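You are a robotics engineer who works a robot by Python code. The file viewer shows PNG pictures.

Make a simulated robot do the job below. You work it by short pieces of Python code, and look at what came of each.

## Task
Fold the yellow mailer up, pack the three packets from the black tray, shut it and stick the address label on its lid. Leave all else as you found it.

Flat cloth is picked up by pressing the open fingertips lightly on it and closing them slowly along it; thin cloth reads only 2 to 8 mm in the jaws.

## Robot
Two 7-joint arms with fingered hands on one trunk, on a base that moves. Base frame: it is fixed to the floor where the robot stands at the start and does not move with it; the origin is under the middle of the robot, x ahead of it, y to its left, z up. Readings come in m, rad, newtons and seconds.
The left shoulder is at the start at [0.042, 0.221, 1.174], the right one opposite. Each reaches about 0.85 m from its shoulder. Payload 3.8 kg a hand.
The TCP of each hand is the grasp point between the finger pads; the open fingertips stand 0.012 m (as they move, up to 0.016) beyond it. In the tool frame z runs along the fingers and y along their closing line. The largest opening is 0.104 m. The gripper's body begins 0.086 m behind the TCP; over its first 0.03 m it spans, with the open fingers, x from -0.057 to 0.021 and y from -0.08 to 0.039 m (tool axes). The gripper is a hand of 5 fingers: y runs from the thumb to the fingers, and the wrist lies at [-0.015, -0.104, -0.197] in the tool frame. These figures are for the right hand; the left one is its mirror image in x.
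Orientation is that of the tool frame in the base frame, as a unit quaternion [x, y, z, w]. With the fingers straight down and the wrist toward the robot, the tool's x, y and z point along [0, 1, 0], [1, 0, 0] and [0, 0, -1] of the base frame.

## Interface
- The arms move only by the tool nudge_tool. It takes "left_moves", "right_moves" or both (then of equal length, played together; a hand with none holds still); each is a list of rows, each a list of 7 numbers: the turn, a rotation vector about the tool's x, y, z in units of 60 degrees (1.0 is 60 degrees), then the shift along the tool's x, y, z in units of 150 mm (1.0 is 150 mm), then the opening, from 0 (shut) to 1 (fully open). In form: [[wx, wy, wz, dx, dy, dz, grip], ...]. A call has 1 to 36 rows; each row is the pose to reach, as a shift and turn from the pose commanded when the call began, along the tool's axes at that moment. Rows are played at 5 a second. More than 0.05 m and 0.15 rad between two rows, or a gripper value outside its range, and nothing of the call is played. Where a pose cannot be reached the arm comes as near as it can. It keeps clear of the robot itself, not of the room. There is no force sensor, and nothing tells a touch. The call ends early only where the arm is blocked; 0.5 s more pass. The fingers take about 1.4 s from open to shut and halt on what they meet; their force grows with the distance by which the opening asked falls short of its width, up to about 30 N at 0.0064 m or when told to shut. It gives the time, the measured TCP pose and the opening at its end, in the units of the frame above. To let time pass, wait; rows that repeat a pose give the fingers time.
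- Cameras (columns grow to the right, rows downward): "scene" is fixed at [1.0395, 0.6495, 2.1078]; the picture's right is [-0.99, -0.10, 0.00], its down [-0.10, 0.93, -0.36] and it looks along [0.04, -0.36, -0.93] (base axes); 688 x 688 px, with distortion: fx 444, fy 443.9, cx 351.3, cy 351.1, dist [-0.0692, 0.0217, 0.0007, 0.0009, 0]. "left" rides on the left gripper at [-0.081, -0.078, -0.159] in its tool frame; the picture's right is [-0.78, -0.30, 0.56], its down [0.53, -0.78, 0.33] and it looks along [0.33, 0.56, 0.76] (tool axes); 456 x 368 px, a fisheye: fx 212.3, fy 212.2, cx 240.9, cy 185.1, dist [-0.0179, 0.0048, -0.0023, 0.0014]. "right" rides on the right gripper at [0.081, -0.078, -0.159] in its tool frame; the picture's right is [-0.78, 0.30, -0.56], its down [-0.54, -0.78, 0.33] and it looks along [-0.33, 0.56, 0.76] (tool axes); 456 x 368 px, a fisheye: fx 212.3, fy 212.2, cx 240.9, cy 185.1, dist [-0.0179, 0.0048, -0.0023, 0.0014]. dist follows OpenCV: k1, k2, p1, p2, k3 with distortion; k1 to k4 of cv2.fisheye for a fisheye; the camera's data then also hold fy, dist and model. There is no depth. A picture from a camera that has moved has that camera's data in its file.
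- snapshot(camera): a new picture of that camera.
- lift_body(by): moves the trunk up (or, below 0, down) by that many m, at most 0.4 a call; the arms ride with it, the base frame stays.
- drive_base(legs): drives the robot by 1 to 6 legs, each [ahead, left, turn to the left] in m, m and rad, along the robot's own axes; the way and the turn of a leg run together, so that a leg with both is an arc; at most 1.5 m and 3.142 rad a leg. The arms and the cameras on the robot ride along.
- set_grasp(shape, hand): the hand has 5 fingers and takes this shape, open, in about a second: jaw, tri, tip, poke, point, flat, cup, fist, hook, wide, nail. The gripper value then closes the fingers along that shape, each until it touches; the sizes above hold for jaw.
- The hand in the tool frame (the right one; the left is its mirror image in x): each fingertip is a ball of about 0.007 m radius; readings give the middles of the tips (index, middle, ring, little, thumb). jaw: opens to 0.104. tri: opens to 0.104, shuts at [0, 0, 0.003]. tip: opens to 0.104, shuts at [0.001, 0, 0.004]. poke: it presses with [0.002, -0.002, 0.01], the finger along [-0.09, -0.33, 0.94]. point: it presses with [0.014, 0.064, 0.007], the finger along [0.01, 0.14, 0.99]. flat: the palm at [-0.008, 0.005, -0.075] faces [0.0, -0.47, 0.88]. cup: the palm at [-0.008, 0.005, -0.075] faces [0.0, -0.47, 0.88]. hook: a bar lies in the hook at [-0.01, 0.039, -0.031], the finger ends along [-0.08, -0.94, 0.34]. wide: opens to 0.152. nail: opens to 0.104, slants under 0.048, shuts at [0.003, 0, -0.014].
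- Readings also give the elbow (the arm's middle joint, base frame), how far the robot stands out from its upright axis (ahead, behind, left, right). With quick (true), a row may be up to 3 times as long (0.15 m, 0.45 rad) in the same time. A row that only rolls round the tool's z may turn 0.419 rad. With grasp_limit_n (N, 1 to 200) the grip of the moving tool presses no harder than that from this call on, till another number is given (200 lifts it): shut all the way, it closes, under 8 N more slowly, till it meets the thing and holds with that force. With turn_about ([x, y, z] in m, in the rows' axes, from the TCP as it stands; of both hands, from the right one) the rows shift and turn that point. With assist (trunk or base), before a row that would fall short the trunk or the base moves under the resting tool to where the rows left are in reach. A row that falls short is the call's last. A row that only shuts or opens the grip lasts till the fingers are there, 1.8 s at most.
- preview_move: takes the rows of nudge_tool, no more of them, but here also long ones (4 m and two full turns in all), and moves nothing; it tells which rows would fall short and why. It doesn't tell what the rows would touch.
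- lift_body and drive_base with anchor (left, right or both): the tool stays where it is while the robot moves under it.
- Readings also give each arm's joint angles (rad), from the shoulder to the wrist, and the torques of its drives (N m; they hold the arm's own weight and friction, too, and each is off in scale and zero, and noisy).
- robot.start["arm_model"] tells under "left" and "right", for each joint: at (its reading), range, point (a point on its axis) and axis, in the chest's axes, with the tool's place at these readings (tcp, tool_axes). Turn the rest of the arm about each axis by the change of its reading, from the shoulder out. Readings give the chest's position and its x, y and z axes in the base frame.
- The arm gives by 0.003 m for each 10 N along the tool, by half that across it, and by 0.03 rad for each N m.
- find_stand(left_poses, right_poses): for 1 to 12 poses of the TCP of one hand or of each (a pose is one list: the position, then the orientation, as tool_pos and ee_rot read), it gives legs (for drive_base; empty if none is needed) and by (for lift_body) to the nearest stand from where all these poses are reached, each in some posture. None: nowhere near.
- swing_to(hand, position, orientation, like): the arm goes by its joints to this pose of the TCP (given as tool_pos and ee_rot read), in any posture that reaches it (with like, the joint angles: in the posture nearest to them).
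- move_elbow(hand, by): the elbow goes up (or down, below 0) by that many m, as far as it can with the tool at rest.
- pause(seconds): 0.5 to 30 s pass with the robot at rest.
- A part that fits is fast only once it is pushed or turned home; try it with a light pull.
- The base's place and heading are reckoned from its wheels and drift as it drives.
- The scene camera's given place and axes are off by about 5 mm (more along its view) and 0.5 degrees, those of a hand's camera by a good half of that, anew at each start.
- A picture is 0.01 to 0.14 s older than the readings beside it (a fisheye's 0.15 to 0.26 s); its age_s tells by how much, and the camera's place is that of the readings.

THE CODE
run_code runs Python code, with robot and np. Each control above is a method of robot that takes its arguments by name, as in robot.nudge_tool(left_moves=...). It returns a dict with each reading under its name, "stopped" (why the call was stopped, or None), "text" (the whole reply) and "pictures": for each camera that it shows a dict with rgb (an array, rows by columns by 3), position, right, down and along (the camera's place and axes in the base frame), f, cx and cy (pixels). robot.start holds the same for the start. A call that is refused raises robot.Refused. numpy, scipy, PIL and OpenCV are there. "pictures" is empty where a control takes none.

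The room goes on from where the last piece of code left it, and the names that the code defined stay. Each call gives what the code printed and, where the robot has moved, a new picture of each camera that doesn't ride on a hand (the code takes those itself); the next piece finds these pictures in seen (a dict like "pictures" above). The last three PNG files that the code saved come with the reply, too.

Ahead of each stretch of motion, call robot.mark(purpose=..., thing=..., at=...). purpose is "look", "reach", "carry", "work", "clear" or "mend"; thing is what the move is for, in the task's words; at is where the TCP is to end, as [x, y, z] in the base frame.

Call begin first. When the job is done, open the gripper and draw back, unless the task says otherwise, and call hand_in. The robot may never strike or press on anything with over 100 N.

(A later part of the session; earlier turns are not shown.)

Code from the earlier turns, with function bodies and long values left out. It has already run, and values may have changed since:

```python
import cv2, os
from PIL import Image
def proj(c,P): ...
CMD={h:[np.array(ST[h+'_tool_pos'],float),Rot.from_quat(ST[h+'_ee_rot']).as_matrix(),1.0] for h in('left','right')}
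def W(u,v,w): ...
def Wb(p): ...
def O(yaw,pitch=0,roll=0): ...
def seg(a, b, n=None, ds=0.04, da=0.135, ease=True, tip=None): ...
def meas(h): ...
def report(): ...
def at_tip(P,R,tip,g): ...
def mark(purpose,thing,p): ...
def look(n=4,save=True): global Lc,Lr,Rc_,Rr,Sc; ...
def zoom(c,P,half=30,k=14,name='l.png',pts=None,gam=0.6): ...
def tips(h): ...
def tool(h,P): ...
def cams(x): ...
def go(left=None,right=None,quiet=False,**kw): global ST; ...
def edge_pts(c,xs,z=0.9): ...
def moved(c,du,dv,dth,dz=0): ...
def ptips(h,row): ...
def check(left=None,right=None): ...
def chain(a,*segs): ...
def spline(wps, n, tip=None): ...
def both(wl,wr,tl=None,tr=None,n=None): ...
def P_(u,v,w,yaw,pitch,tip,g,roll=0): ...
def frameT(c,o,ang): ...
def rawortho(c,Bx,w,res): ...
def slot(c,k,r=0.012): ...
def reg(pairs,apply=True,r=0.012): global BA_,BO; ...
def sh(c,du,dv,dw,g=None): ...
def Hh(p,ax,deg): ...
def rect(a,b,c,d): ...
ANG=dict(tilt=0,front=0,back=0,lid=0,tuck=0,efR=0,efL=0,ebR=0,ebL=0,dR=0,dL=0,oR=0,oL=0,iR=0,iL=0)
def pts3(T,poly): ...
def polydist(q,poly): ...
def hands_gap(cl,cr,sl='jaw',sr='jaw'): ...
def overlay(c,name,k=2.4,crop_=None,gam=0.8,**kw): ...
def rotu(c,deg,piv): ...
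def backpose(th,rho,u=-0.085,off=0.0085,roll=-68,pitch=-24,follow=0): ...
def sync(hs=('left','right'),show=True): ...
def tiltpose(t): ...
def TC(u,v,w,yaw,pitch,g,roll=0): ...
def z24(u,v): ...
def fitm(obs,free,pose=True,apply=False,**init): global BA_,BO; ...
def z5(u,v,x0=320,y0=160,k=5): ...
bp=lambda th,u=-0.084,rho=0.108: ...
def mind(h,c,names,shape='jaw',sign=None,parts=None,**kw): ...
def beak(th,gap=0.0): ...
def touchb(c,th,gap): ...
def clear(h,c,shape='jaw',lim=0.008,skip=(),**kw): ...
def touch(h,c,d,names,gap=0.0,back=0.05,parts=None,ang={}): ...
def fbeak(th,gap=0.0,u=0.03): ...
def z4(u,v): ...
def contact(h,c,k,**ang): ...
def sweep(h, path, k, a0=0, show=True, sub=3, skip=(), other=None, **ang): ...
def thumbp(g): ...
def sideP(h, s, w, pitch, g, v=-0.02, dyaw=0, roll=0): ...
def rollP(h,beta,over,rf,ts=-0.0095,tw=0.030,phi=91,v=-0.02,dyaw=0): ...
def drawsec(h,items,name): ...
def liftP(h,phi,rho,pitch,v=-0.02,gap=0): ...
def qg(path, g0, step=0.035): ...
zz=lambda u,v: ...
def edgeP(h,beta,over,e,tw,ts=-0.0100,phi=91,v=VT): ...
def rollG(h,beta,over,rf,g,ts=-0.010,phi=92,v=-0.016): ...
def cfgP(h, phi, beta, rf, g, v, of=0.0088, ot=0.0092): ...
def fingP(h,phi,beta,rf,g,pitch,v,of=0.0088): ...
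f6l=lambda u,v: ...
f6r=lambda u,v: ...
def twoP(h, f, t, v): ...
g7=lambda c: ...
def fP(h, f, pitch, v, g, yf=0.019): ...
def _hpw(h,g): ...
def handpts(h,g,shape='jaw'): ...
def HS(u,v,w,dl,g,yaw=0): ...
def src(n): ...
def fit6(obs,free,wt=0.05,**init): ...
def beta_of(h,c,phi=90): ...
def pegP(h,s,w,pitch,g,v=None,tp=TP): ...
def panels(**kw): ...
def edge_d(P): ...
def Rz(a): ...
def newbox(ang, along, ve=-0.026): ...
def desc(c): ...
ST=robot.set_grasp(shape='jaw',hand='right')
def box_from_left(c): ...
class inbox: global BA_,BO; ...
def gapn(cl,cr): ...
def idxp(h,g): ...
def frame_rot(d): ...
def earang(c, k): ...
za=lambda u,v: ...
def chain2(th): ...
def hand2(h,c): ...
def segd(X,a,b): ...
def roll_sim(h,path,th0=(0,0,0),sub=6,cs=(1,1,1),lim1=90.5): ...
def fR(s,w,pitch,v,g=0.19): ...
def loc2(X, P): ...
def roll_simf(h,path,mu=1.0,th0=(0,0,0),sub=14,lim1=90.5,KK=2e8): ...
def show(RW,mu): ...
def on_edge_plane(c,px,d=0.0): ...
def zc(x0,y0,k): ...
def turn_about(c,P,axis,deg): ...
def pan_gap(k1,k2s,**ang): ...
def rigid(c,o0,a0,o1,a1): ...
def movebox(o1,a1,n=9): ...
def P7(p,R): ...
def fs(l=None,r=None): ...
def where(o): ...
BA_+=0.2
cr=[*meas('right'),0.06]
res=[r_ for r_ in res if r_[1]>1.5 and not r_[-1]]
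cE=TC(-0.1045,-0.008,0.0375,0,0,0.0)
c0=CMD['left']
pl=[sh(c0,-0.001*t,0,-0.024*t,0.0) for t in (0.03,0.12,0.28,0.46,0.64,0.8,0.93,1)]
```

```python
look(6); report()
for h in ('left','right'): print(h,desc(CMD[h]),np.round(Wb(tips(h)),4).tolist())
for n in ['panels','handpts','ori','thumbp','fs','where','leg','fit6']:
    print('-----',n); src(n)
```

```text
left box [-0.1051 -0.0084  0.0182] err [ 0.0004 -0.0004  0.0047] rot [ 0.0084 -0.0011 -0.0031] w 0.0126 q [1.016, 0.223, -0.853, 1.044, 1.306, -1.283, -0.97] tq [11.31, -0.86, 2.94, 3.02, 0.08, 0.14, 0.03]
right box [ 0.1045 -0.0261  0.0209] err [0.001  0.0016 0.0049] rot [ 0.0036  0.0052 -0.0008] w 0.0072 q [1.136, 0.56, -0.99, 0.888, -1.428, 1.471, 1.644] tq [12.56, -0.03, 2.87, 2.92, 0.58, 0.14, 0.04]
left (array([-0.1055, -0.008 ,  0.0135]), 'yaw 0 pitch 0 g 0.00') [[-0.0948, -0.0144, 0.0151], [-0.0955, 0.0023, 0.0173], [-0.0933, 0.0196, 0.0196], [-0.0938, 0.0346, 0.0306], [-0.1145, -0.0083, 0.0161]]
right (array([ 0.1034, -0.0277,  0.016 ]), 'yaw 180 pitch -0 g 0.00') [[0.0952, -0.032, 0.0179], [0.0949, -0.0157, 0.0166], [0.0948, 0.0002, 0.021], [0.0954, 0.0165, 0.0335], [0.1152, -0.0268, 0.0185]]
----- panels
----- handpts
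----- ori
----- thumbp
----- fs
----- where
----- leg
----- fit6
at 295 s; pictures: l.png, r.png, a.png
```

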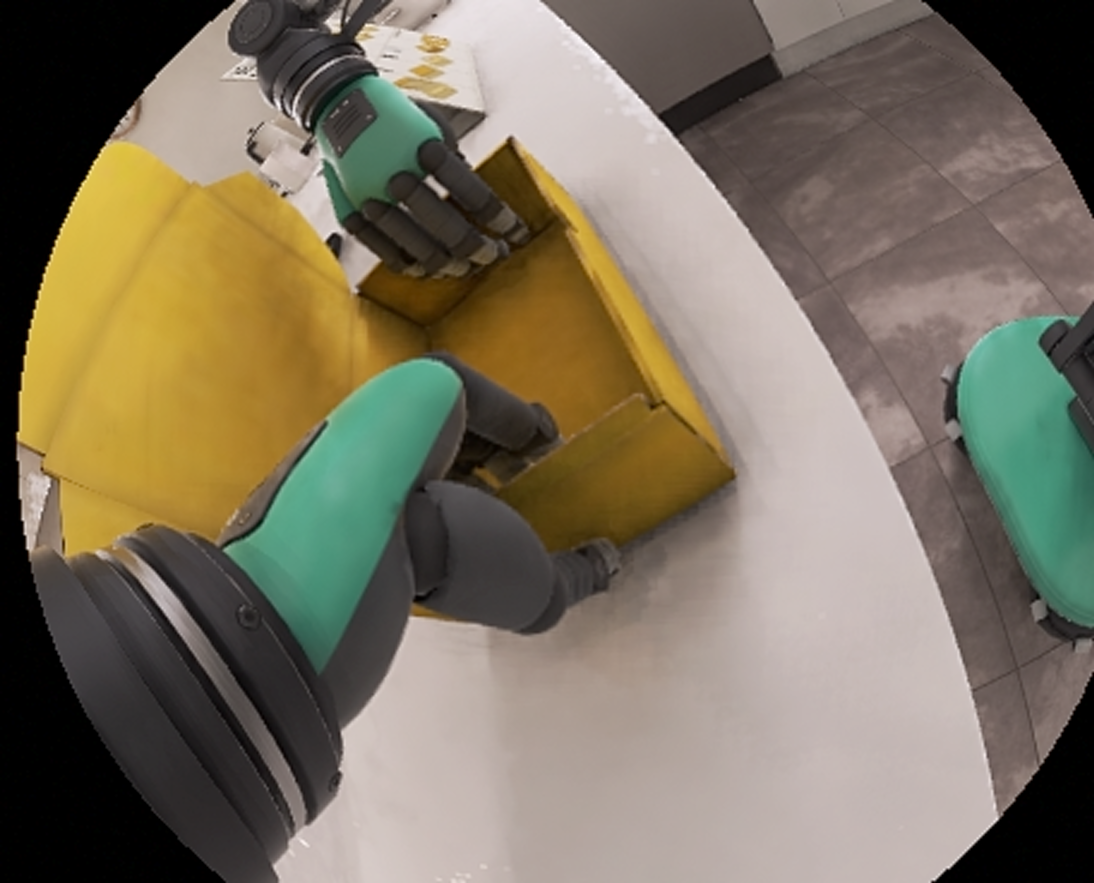

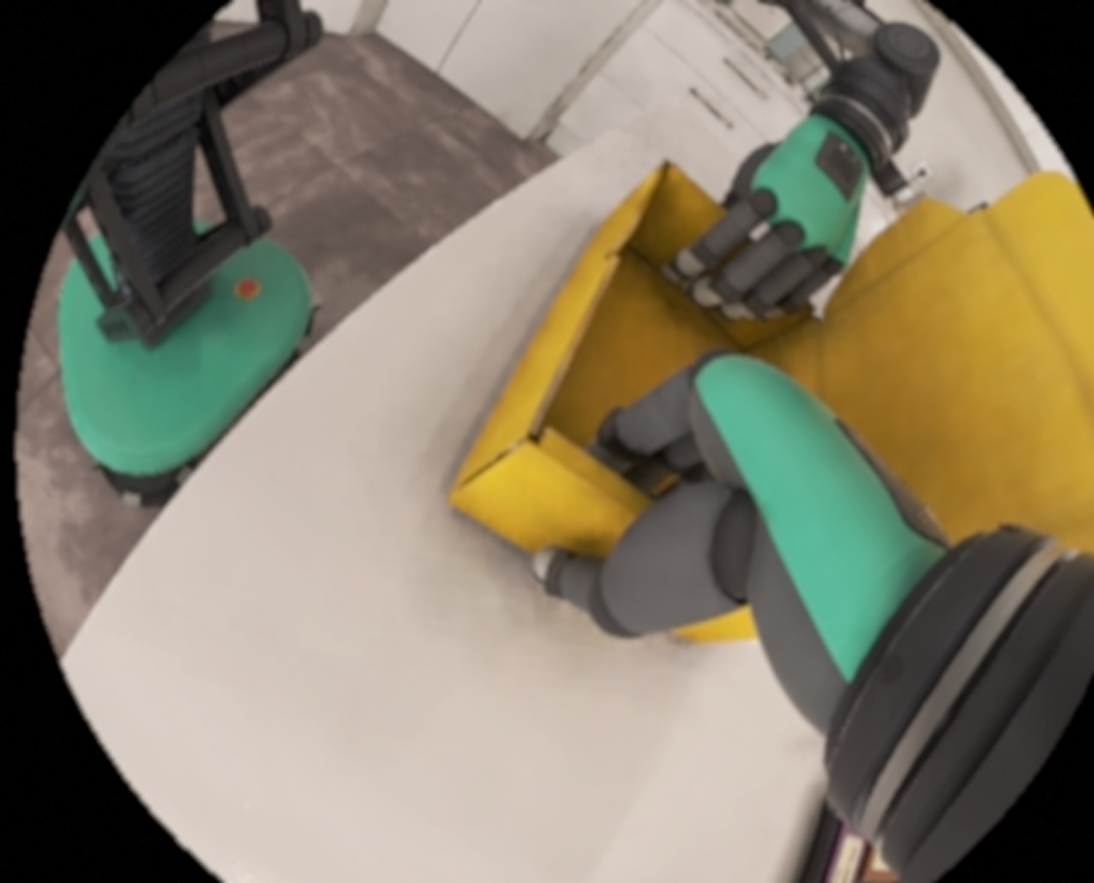

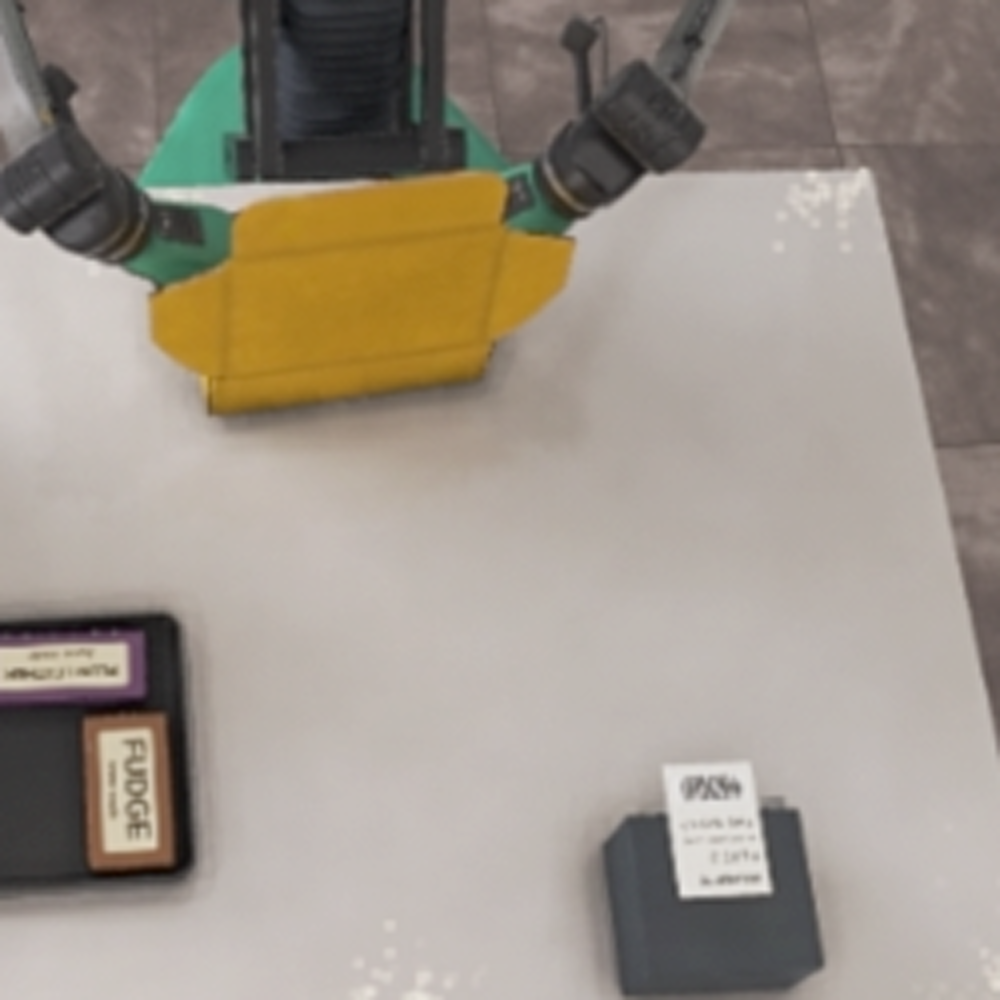

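```python
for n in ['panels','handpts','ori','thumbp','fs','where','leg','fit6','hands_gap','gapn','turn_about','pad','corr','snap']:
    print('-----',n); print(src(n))
zoom(Lc,W(-0.104,-0.06,0.065),40,11,'l.png')
zoom(Rc_,W(0.104,-0.06,0.065),40,11,'r.png')
zoom(Lc,W(0.104,-0.04,0.03),40,11,'a.png')
```

```text
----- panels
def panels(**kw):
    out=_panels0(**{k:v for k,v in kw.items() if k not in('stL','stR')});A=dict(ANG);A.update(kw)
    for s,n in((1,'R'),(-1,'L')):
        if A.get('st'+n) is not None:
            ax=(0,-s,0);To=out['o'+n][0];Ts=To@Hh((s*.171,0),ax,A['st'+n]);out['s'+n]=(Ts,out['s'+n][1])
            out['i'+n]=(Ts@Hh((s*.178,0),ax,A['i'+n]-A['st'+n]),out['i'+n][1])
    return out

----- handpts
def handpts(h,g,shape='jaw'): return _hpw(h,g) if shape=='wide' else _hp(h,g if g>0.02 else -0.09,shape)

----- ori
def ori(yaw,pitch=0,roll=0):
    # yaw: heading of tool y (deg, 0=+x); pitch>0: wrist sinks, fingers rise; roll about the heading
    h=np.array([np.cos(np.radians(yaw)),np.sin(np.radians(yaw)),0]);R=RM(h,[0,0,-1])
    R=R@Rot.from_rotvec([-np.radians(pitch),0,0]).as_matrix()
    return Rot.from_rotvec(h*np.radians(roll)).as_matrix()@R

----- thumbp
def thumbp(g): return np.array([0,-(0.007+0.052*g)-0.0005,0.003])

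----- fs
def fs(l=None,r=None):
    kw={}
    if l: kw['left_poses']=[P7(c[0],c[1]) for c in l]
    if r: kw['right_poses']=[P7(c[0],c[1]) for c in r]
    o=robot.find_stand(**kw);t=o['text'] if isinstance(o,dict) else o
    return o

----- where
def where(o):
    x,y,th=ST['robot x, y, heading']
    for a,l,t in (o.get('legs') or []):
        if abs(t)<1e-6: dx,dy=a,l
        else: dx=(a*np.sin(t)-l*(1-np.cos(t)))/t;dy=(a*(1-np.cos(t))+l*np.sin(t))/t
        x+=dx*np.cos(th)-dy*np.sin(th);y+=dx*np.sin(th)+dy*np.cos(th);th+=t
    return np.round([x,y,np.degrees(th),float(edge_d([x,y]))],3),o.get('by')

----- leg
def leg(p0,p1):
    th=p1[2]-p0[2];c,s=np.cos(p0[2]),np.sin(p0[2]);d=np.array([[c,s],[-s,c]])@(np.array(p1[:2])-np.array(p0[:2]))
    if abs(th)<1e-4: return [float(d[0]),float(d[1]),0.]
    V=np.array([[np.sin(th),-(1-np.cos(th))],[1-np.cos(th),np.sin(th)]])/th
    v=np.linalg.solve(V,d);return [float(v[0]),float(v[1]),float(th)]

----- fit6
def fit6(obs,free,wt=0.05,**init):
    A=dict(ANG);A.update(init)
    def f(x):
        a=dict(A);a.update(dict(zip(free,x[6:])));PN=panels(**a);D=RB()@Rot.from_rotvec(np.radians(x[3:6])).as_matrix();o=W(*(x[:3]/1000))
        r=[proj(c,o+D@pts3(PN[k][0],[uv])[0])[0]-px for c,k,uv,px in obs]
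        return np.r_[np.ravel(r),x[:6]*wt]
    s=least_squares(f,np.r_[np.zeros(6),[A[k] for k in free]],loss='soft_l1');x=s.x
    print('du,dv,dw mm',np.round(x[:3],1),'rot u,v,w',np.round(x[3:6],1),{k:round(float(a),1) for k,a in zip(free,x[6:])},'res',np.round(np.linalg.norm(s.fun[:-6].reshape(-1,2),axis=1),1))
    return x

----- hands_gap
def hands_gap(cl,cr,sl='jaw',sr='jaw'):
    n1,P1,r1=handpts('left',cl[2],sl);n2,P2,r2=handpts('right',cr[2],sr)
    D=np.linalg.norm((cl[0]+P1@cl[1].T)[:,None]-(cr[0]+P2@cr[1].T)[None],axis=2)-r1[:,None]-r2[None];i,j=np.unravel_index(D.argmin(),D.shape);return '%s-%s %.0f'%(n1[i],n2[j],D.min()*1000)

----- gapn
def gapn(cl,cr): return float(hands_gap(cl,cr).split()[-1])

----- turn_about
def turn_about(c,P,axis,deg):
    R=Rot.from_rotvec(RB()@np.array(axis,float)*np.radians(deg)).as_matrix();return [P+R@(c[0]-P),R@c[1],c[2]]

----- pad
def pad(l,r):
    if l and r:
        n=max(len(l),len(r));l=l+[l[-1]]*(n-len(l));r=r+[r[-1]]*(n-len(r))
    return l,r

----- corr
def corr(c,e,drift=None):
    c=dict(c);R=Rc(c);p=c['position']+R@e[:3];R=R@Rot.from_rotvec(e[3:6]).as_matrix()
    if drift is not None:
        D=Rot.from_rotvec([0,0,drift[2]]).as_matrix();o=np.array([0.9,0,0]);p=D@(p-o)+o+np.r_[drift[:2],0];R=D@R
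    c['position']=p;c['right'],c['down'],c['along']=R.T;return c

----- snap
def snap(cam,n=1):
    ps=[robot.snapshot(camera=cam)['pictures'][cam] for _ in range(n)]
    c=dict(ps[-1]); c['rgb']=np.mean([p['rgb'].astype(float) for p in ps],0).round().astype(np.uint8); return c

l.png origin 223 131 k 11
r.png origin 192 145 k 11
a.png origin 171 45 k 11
at 295 s; pictures: l.png, r.png, a.png
```

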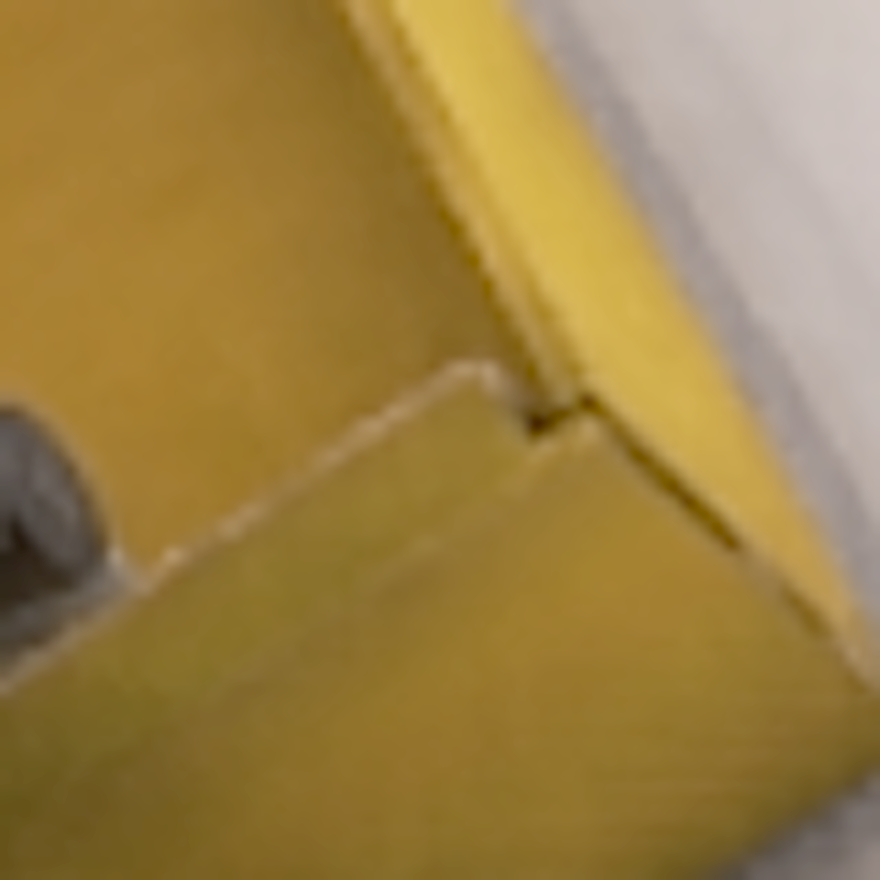

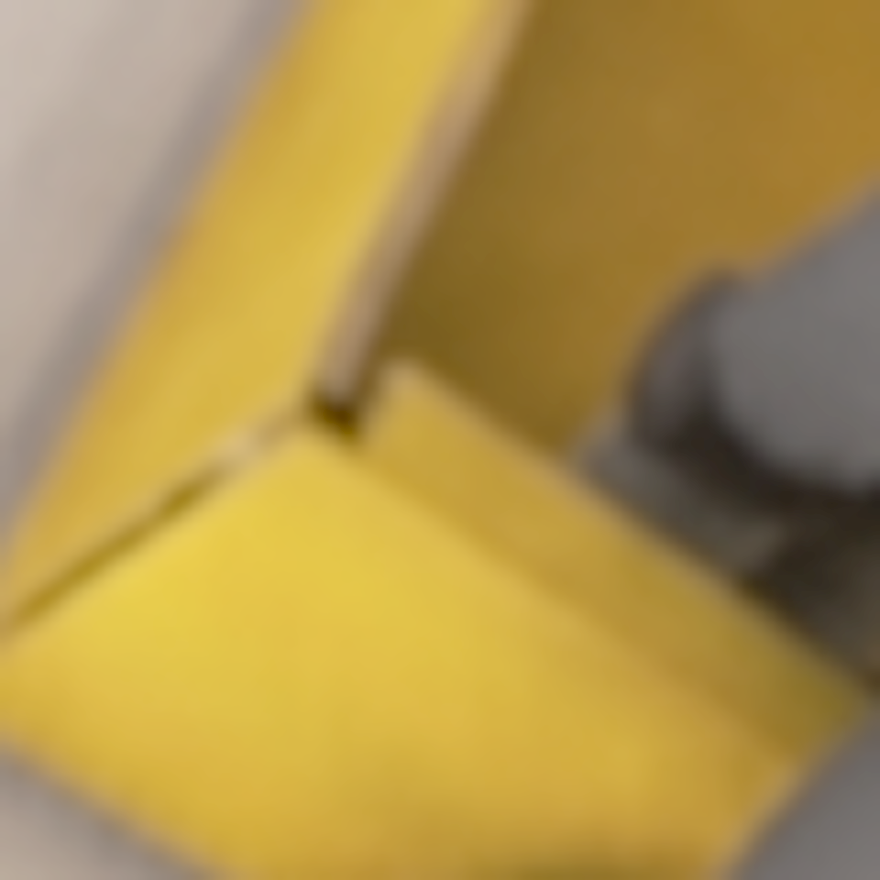

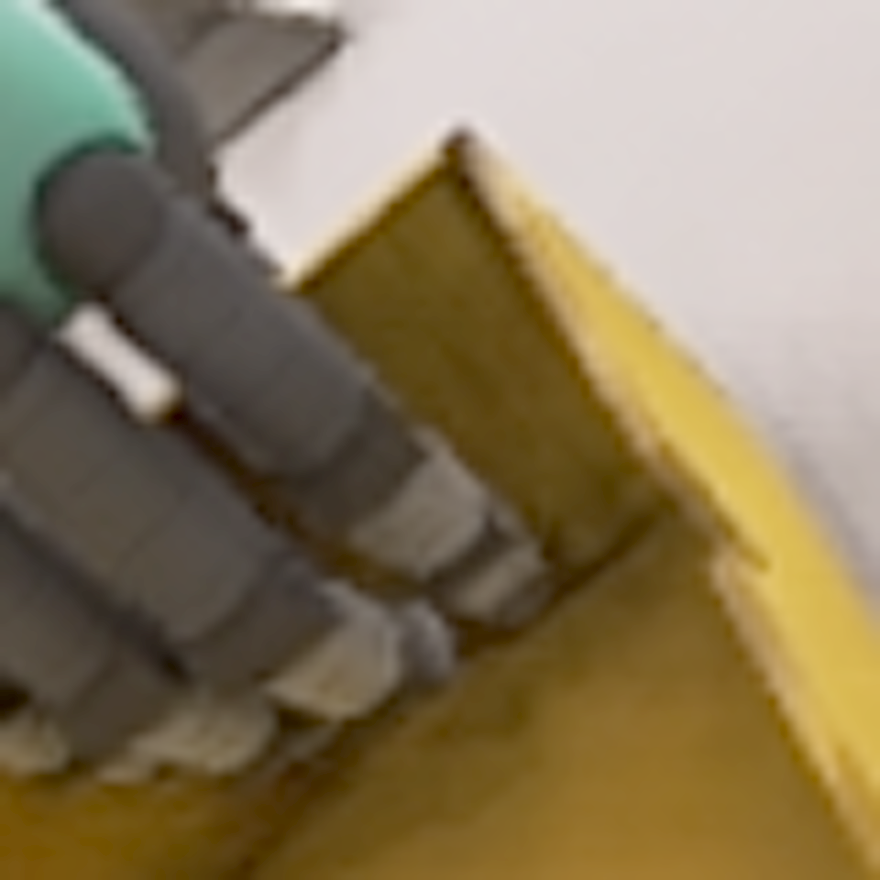

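```python
c0=CMD['right']
L0=Lc
p=[sh(c0,0,0,0,0.1),sh(c0,0.0,0.0007,0.002,0.2),sh(c0,0.0,0.0015,0.004,0.3),sh(c0,0.0,0.0015,0.004,0.3)]
mark('work','yellow mailer',p[-1][0])
go(right=p)
look(6)
zoom(Lc,W(0.104,-0.03,0.03),45,10,'a.png')
print(np.round(Wb(tips('right')),4).tolist())
```

```text
t 295.9
left box [-0.1051 -0.0082  0.0181] err [ 0.0004 -0.0002  0.0046] rot [ 0.0056 -0.0007 -0.0043] w 0.0122 q [1.016, 0.223, -0.853, 1.044, 1.306, -1.285, -0.97] tq [11.92, -0.25, 2.91, 2.93, -0.07, 0.24, 0.05]
right box [ 0.1029 -0.0245  0.0193] err [-0.0005  0.0016 -0.0007] rot [0.0004 0.0028 0.002 ] w 0.0294 q [1.136, 0.555, -0.991, 0.883, -1.429, 1.471, 1.644] tq [18.41, 1.39, 5.2, 3.21, 0.76, 0.01, -0.04]
a.png origin 161 44 k 10
[[0.0811, -0.0298, 0.0148], [0.081, -0.0124, 0.0159], [0.0799, 0.0024, 0.0197], [0.0783, 0.0178, 0.0315], [0.1268, -0.0252, 0.0167]]
at 296 s; pictures: scene, l.png, r.png, a.png
```

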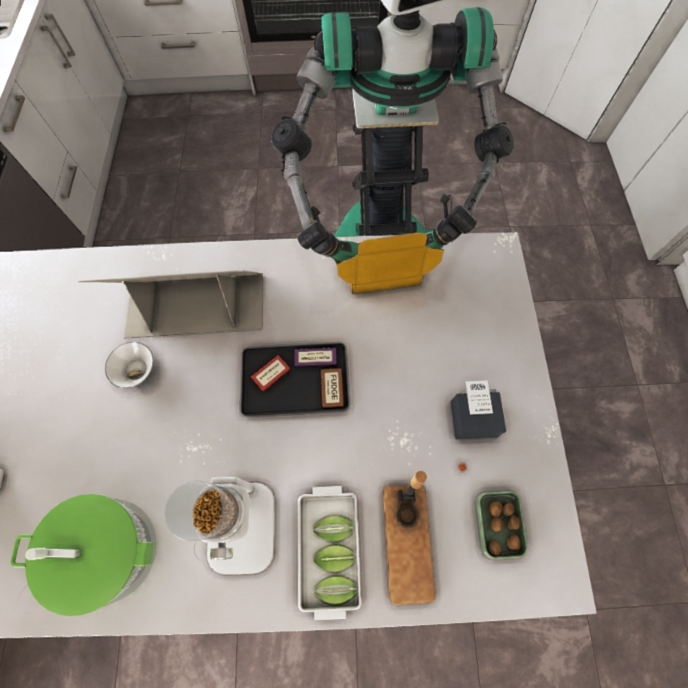

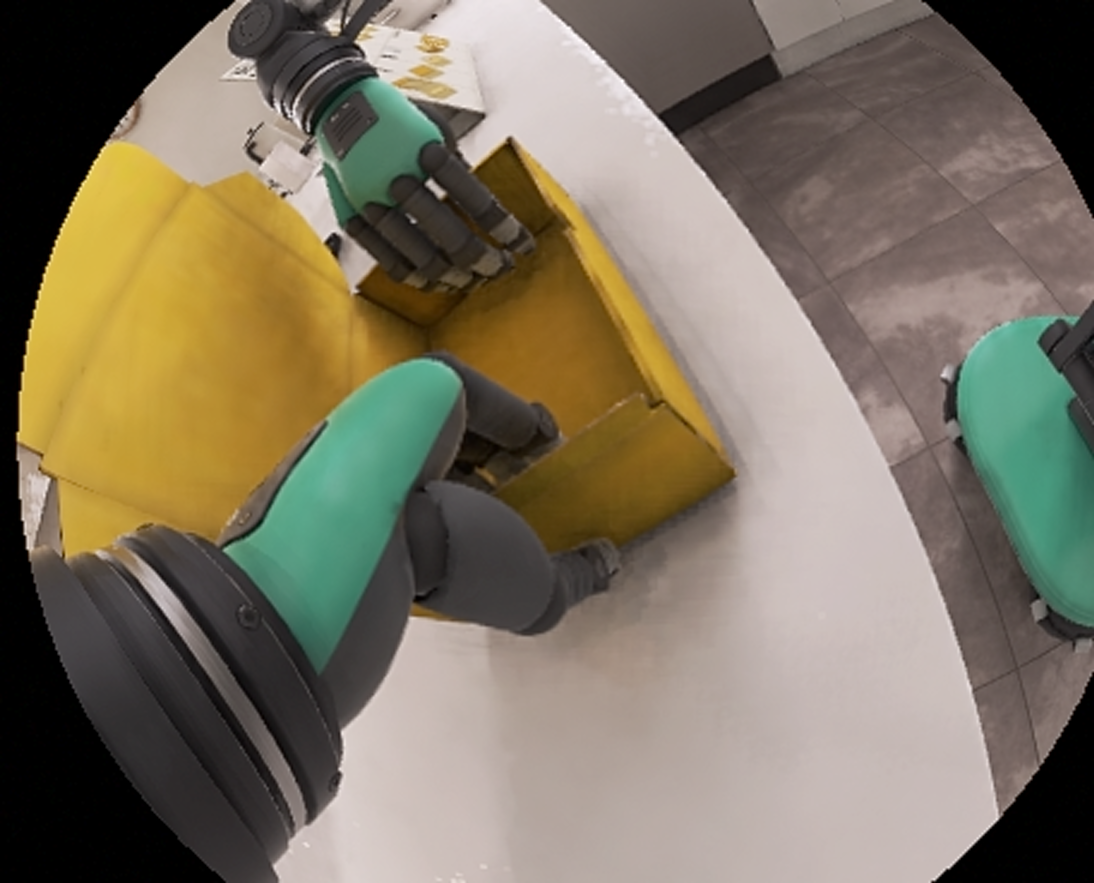

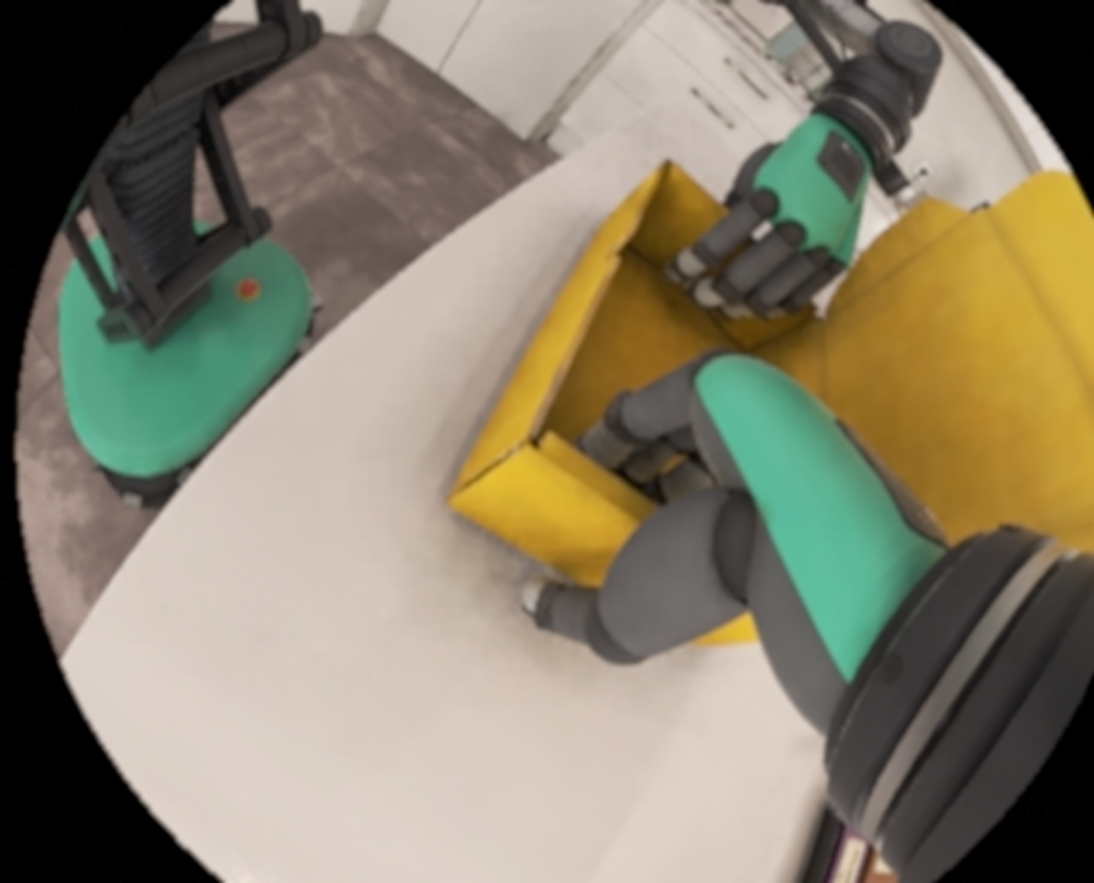

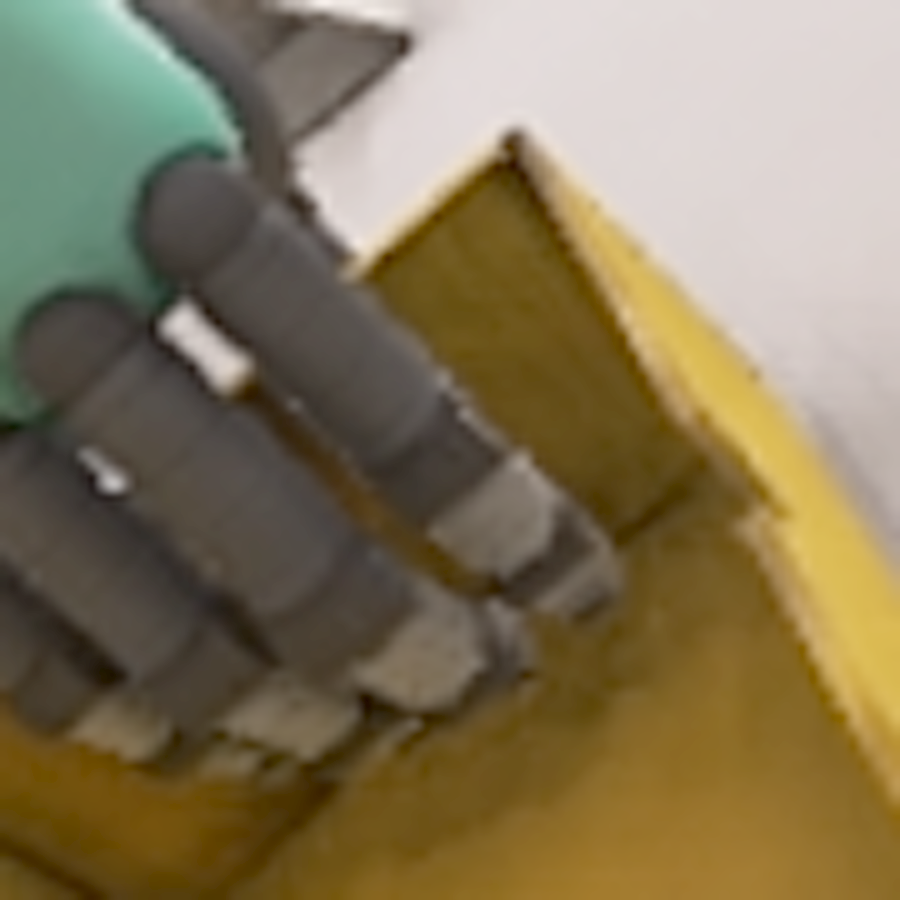

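```python
def pairzoom(ca,cb,x0,y0,x1,y1,k,name,gam=0.55,pts=None):
    ims=[]
    for c in(ca,cb):
        o=cv2.resize(c['rgb'][y0:y1,x0:x1],None,fx=k,fy=k,interpolation=cv2.INTER_CUBIC);o=(255*(o/255.)**gam).astype(np.uint8)
        if pts is not None:
            for q in proj(c,pts): cv2.circle(o,tuple(int(a) for a in (q-[x0,y0]+.5)*k),2,(255,0,0),-1)
        ims.append(o)
    Image.fromarray(np.hstack(ims)).save(name)
pts=np.array([W(u,v,0.002) for u in(0.1,0.086) for v in(-0.065,-0.055,-0.045,0.04,0.05,0.06)])
pairzoom(L0,Lc,165,75,240,145,9,'a.png',pts=pts)
zoom(Rc_,W(0.104,-0.06,0.065),40,11,'r.png')
```

```text
r.png origin 192 145 k 11
at 296 s; pictures: a.png, r.png
```

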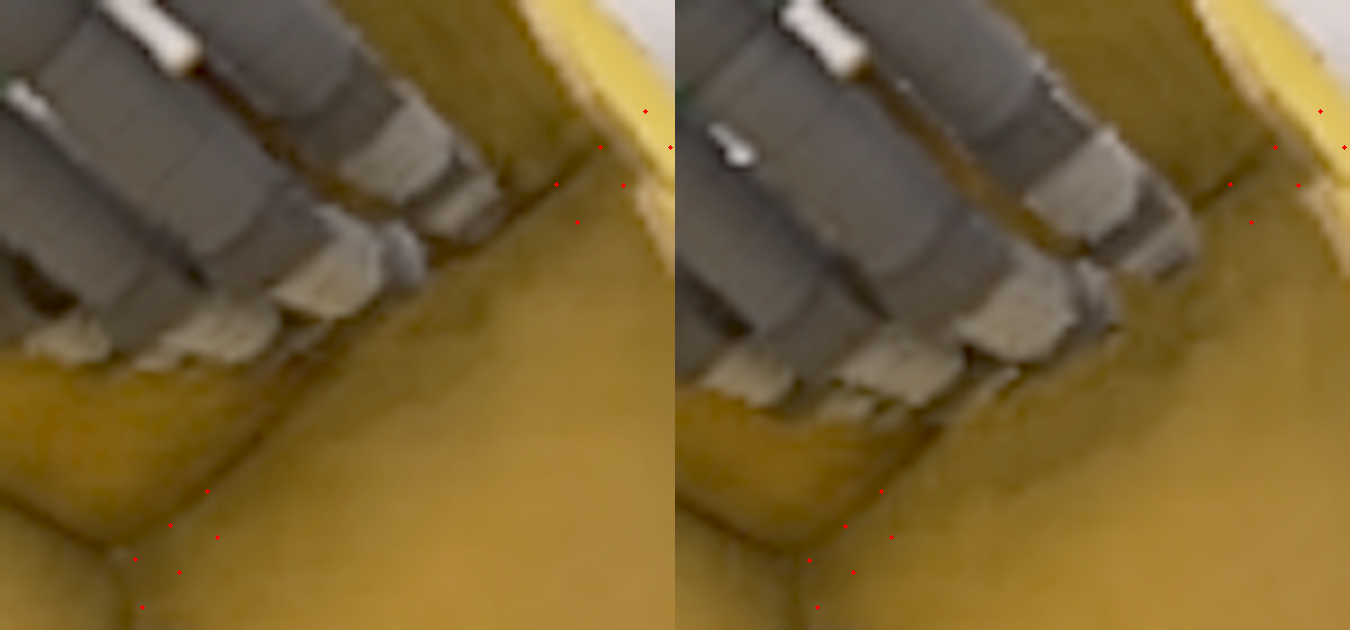

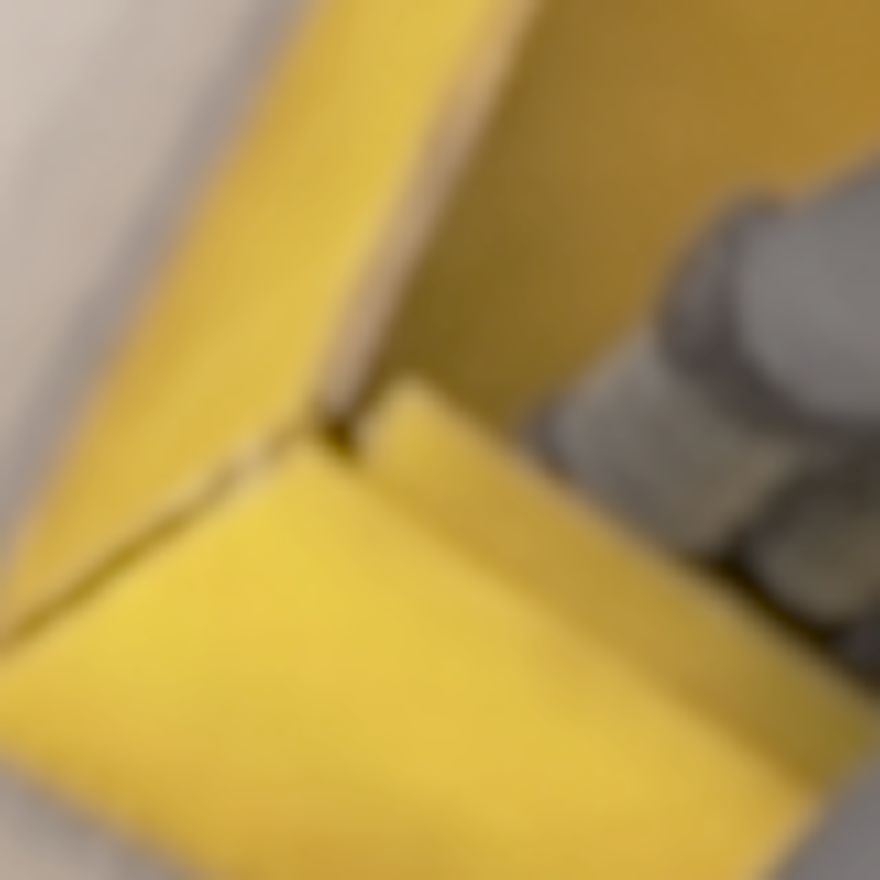

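```python
ANG.update(stR=90,stL=70)
c0=CMD['right']
g=0.6;ip=idxp('right',g)
for yaw,pitch,roll in[(85,38,0),(95,38,0),(100,35,0),(110,35,0),(95,30,0),(105,30,0),(120,30,0)]:
  for v in(-0.052,-0.046):
    R=O(yaw,pitch,roll);c=at_tip(W(-0.1015,v,0.072),R,ip,g)
    print(yaw,pitch,roll,v,hands_gap(CMD['left'],c),clear('right',c,lim=0.006))
print(np.round(Wb(tips('left')),4))
```

```text
85 38 0 -0.052 index-middle 19 ['index-efL(in) 3', 'index-oL(in) 2', 'index-sL(out) -3', 'index-iL(out) -3']
85 38 0 -0.046 index-middle 13 ['index-efL(in) 3', 'index-oL(in) 2', 'index-sL(out) -3', 'index-iL(out) -3']
95 38 0 -0.052 index-middle 16 ['index-efL(in) 3', 'index-oL(in) 2', 'index-sL(out) -3', 'index-iL(out) -3']
95 38 0 -0.046 index-middle 10 ['index-efL(in) 3', 'index-oL(in) 2', 'index-sL(out) -3', 'index-iL(out) -3']
100 35 0 -0.052 index-middle 14 ['index-efL(in) 3', 'index-oL(in) 2', 'index-sL(out) -3', 'index-iL(out) -3']
100 35 0 -0.046 index-middle 8 ['index-efL(in) 3', 'index-oL(in) 2', 'index-sL(out) -3', 'index-iL(out) -3']
110 35 0 -0.052 index-ring 10 ['index-efL(in) 3', 'index-oL(in) 2', 'index-sL(out) -3', 'index-iL(out) -3']
110 35 0 -0.046 index-ring 5 ['index-efL(in) 3', 'index-oL(in) 2', 'index-sL(out) -3', 'index-iL(out) -3']
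95 30 0 -0.052 palm-middle 14 ['index-efL(in) 3', 'index-oL(in) 2', 'index-sL(out) -3', 'index-iL(out) -3']
95 30 0 -0.046 palm-middle 8 ['index-efL(in) 3', 'index-oL(in) 2', 'index-sL(out) -3', 'index-iL(out) -3']
105 30 0 -0.052 palm-middle 11 ['index-efL(in) 3', 'index-oL(in) 2', 'index-sL(out) -3', 'index-iL(out) -3']
105 30 0 -0.046 palm-middle 6 ['index-efL(in) 3', 'index-oL(in) 2', 'index-sL(out) -3', 'index-iL(out) -3']
120 30 0 -0.052 index-ring 4 ['index-efL(in) 3', 'index-oL(in) 2', 'index-sL(out) -3', 'index-iL(out) -3']
120 30 0 -0.046 index-ring -2 ['index-efL(in) 3', 'index-oL(in) 2', 'index-sL(out) -3', 'index-iL(out) -3']
[[-0.0947 -0.0143  0.015 ]
 [-0.0938  0.0029  0.0152]
 [-0.0936  0.0186  0.0198]
 [-0.0937  0.0348  0.0304]
 [-0.1145 -0.0081  0.016 ]]
at 296 s; pictures: none, as the robot has not moved
```

```python
g=0.6;ip=idxp('right',g);R=O(95,36)
pre=at_tip(W(-0.1015,-0.050,0.090),R,ip,g)
wps=[CMD['right'],sh(CMD['right'],0,0,0.04,0.32),TC(0.095,-0.03,0.09,176,2,0.38),TC(0.02,-0.06,0.105,135,20,0.55),pre]
p=spline(wps,None)
print(len(p),check(right=p))
for c in p: print(desc(c),hands_gap(CMD['left'],c),clear('right',c,lim=0.008))
```

```text
PREVIEW: ['right hand would fall short: row 13, 14, 15 (row 13: joint 5, 7 at its end (1 is at the shoulder); short by 0.02 m and 0.122 rad; another posture of the arm reaches the last pose; with assist the robot looks for a place from which the rows are in reach)']
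15 False
(array([ 0.1034, -0.0262,  0.043 ]), 'yaw 180 pitch -0 g 0.31') middle-middle 113 []
(array([ 0.0984, -0.0285,  0.084 ]), 'yaw 177 pitch 1 g 0.36') middle-middle 107 []
(array([ 0.086 , -0.034 ,  0.0943]), 'yaw 171 pitch 4 g 0.41') middle-middle 101 []
(array([ 0.0748, -0.039 ,  0.0984]), 'yaw 164 pitch 7 g 0.45') middle-middle 94 []
(array([ 0.0636, -0.0439,  0.1014]), 'yaw 158 pitch 10 g 0.48') middle-middle 86 []
(array([ 0.0519, -0.0488,  0.1034]), 'yaw 151 pitch 13 g 0.51') middle-middle 79 []
(array([ 0.0395, -0.0535,  0.1045]), 'yaw 144 pitch 16 g 0.53') middle-index 71 []
(array([ 0.026 , -0.0581,  0.105 ]), 'yaw 138 pitch 19 g 0.54') index-index 60 []
(array([ 0.0112, -0.0625,  0.1046]), 'yaw 131 pitch 22 g 0.56') index-index 50 []
(array([-0.0052, -0.0667,  0.102 ]), 'yaw 124 pitch 24 g 0.57') index-index 38 []
(array([-0.0231, -0.0705,  0.0973]), 'yaw 118 pitch 27 g 0.58') index-index 26 []
(array([-0.0423, -0.0741,  0.0909]), 'yaw 111 pitch 30 g 0.59') index-index 15 []
(array([-0.0627, -0.0775,  0.083 ]), 'yaw 104 pitch 32 g 0.60') palm-index 9 []
(array([-0.0841, -0.0808,  0.0739]), 'yaw 98 pitch 35 g 0.60') palm-middle 9 []
(array([-0.0929, -0.082 ,  0.07  ]), 'yaw 95 pitch 36 g 0.60') palm-middle 10 []
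at 296 s; pictures: scene
```

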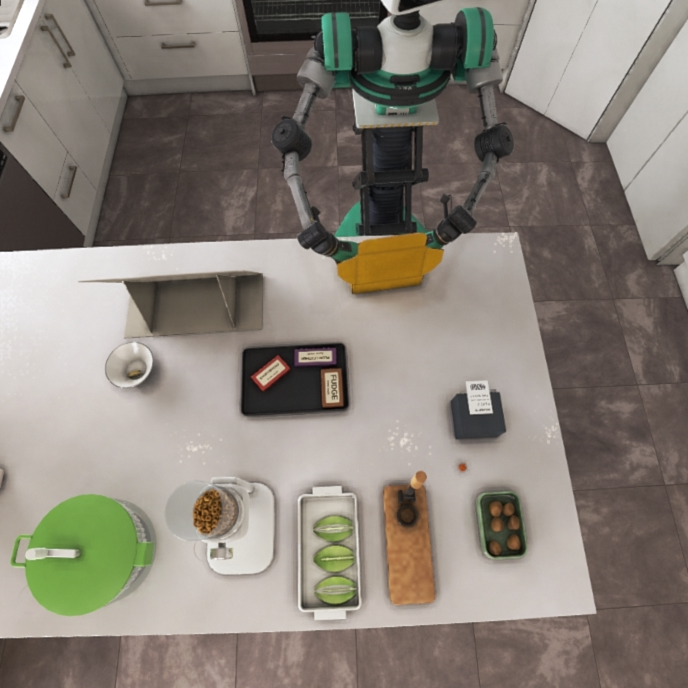

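```python
import io,contextlib
def qcheck(left=None,right=None):
    f=io.StringIO()
    with contextlib.redirect_stdout(f): ok=check(left,right)
    return ok,f.getvalue()[:200]
res=[]
for yaw in(90,100,110):
  for pitch in(20,28,36):
    for roll in(-15,0,15):
        R=O(yaw,pitch,roll);pre=at_tip(W(-0.1015,-0.052,0.088),R,ip,g);end=at_tip(W(-0.1015,-0.052,0.064),R,ip,g)
        wps=[CMD['right'],sh(CMD['right'],0,0,0.04,0.32),TC(0.095,-0.03,0.09,176,2,0.38),TC(0.02,-0.07,0.105,(180+yaw)/2,pitch/2,0.55,roll/2),pre]
        p=spline(wps,None)+seg(pre,end,3)
        ok,t=qcheck(right=p)
        print(yaw,pitch,roll,ok,min(gapn(CMD['left'],c) for c in p),[x for x in clear('right',end,lim=0.003) if not x.startswith('index')],t[40:130])
```

```text
90 20 -15 False 10.0 [] row 11, 12, 13, 14, 15, 16, 17, 18 (row 11: joint 5, 7 at its end (1 is at the shoulder); 
90 20 0 False 10.0 [] row 12, 13, 14, 15, 16, 17, 18 (row 12: joint 5, 7 at its end (1 is at the shoulder); shor
90 20 15 False 10.0 [] row 13, 14, 15, 16, 17, 18 (row 13: joint 5, 7 at its end (1 is at the shoulder); short by
90 28 -15 False 12.0 [] row 12, 13, 14, 15, 16, 17, 18 (row 12: joint 5, 7 at its end (1 is at the shoulder); shor
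90 28 0 False 12.0 [] row 12, 13, 14, 15, 16, 17, 18 (row 12: joint 5, 7 at its end (1 is at the shoulder); shor
90 28 15 False 12.0 ['little-front(in) 1'] row 14, 15, 16, 17, 18, 19 (row 14: joint 5, 7 at its end (1 is at the shoulder); short by
90 36 -15 False 13.0 [] row 12, 13, 14, 15, 16, 17, 18 (row 12: joint 5, 7 at its end (1 is at the shoulder); shor
90 36 0 False 13.0 [] row 13, 14, 15, 16, 17, 18, 19 (row 13: joint 5, 7 at its end (1 is at the shoulder); shor
90 36 15 False 14.0 ['little-front(in) -2'] row 14, 15, 16, 17, 18, 19 (row 14: joint 5, 7 at its end (1 is at the shoulder); short by
100 20 -15 False 8.0 [] row 11, 12, 13, 14, 15, 16 (row 11: joint 5, 7 at its end (1 is at the shoulder); short by
100 20 0 False 7.0 [] row 12, 13, 14, 15, 16, 17 (row 12: joint 5, 7 at its end (1 is at the shoulder); short by
100 20 15 False 7.0 [] row 13, 14, 15, 16, 17 (row 13: joint 5, 7 at its end (1 is at the shoulder); short by 0.0
100 28 -15 False 10.0 [] row 12, 13, 14, 15, 16, 17 (row 12: joint 5, 7 at its end (1 is at the shoulder); short by
100 28 0 False 9.0 [] row 12, 13, 14, 15, 16, 17 (row 12: joint 5, 7 at its end (1 is at the shoulder); short by
100 28 15 False 9.0 [] row 14, 15, 16, 17, 18 (row 14: joint 5, 7 at its end (1 is at the shoulder); short by 0.0
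100 36 -15 False 11.0 [] row 12, 13, 14, 15, 16, 17 (row 12: joint 5, 7 at its end (1 is at the shoulder); short by
100 36 0 False 11.0 [] row 12, 13, 14, 15, 16, 17 (row 12: joint 5, 7 at its end (1 is at the shoulder); short by
100 36 15 False 11.0 [] row 14, 15, 16, 17, 18 (row 14: joint 5, 7 at its end (1 is at the shoulder); short by 0.0
110 20 -15 False 6.0 [] row 11, 12, 13, 14, 15 (row 11: joint 5, 7 at its end (1 is at the shoulder); short by 0.0
110 20 0 False 4.0 [] row 11, 12, 13, 14, 15 (row 11: joint 5, 7 at its end (1 is at the shoulder); short by 0.0
110 20 15 True 3.0 [] 
110 28 -15 False 6.0 [] row 11, 12, 13, 14, 15 (row 11: joint 5, 7 at its end (1 is at the shoulder); short by 0.0
110 28 0 False 6.0 [] row 12, 13, 14, 15, 16 (row 12: joint 5, 7 at its end (1 is at the shoulder); short by 0.0
110 28 15 True 6.0 [] 
110 36 -15 False 7.0 [] row 12, 13, 14, 15, 16 (row 12: joint 5, 7 at its end (1 is at the shoulder); short by 0.0
110 36 0 False 7.0 [] row 13, 14, 15, 16 (row 13: the arm would meet the robot's body; short by 0.011 m and 0.05
110 36 15 True 8.0 []
at 296 s; pictures: scene
```

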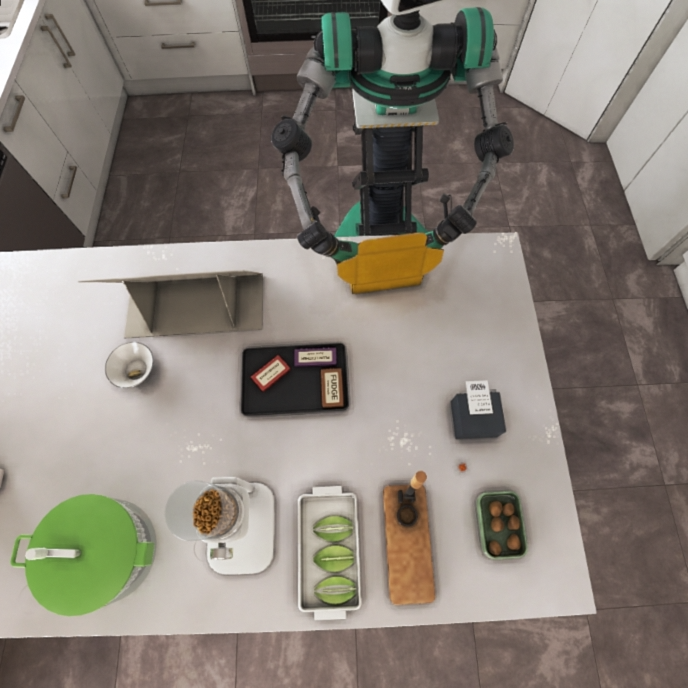

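```python
for yaw in(105,110,116):
  for pitch in(36,44,52):
    for roll in(8,16):
        R=O(yaw,pitch,roll);pre=at_tip(W(-0.1015,-0.054,0.088),R,ip,g);end=at_tip(W(-0.1015,-0.054,0.064),R,ip,g)
        wps=[CMD['right'],sh(CMD['right'],0,0,0.04,0.32),TC(0.095,-0.03,0.09,176,2,0.38),TC(0.02,-0.07,0.105,(180+yaw)/2,pitch/2,0.55,roll/2),pre]
        p=spline(wps,None)+seg(pre,end,3)
        ok,t=qcheck(right=p)
        print(yaw,pitch,roll,ok,min(gapn(CMD['left'],c) for c in p),hands_gap(CMD['left'],end),[x for x in clear('right',sh(end,0,0,0.008),lim=0.006) if not x.startswith('index')],t[40:130])
```

```text
105 36 8 False 11.0 index-middle 15 [] row 13, 14, 15, 16, 17 (row 13: the arm would meet the robot's body; short by 0.006 m and 
105 36 16 False 11.0 index-middle 15 [] row 14, 15, 16, 17 (row 14: the arm would meet the robot's body; short by 0.006 m and 0.03
105 44 8 False 13.0 index-middle 16 [] row 15, 16, 17, 18 (row 15: the arm would meet the robot's body; short by 0.007 m and 0.03
105 44 16 True 13.0 index-middle 16 [] 
105 52 8 True 13.0 index-middle 15 ['thumb-table 4'] 
105 52 16 True 13.0 index-middle 16 ['little-front(in) 5', 'thumb-table 5'] 
110 36 8 True 9.0 index-middle 13 [] 
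110 36 16 True 10.0 index-middle 13 [] 
110 44 8 True 10.0 index-middle 14 [] 
110 44 16 True 11.0 index-middle 15 [] 
110 52 8 True 10.0 index-middle 14 ['thumb-table 4'] 
110 52 16 True 11.0 index-middle 15 ['thumb-table 5'] 
116 36 8 True 6.0 index-ring 11 [] 
116 36 16 True 7.0 index-middle 11 [] 
116 44 8 True 6.0 index-ring 11 [] 
116 44 16 True 7.0 index-ring 12 [] 
116 52 8 True 7.0 index-ring 12 ['thumb-table 4'] 
116 52 16 True 8.0 index-ring 13 ['thumb-table 5']
at 296 s; pictures: scene
```

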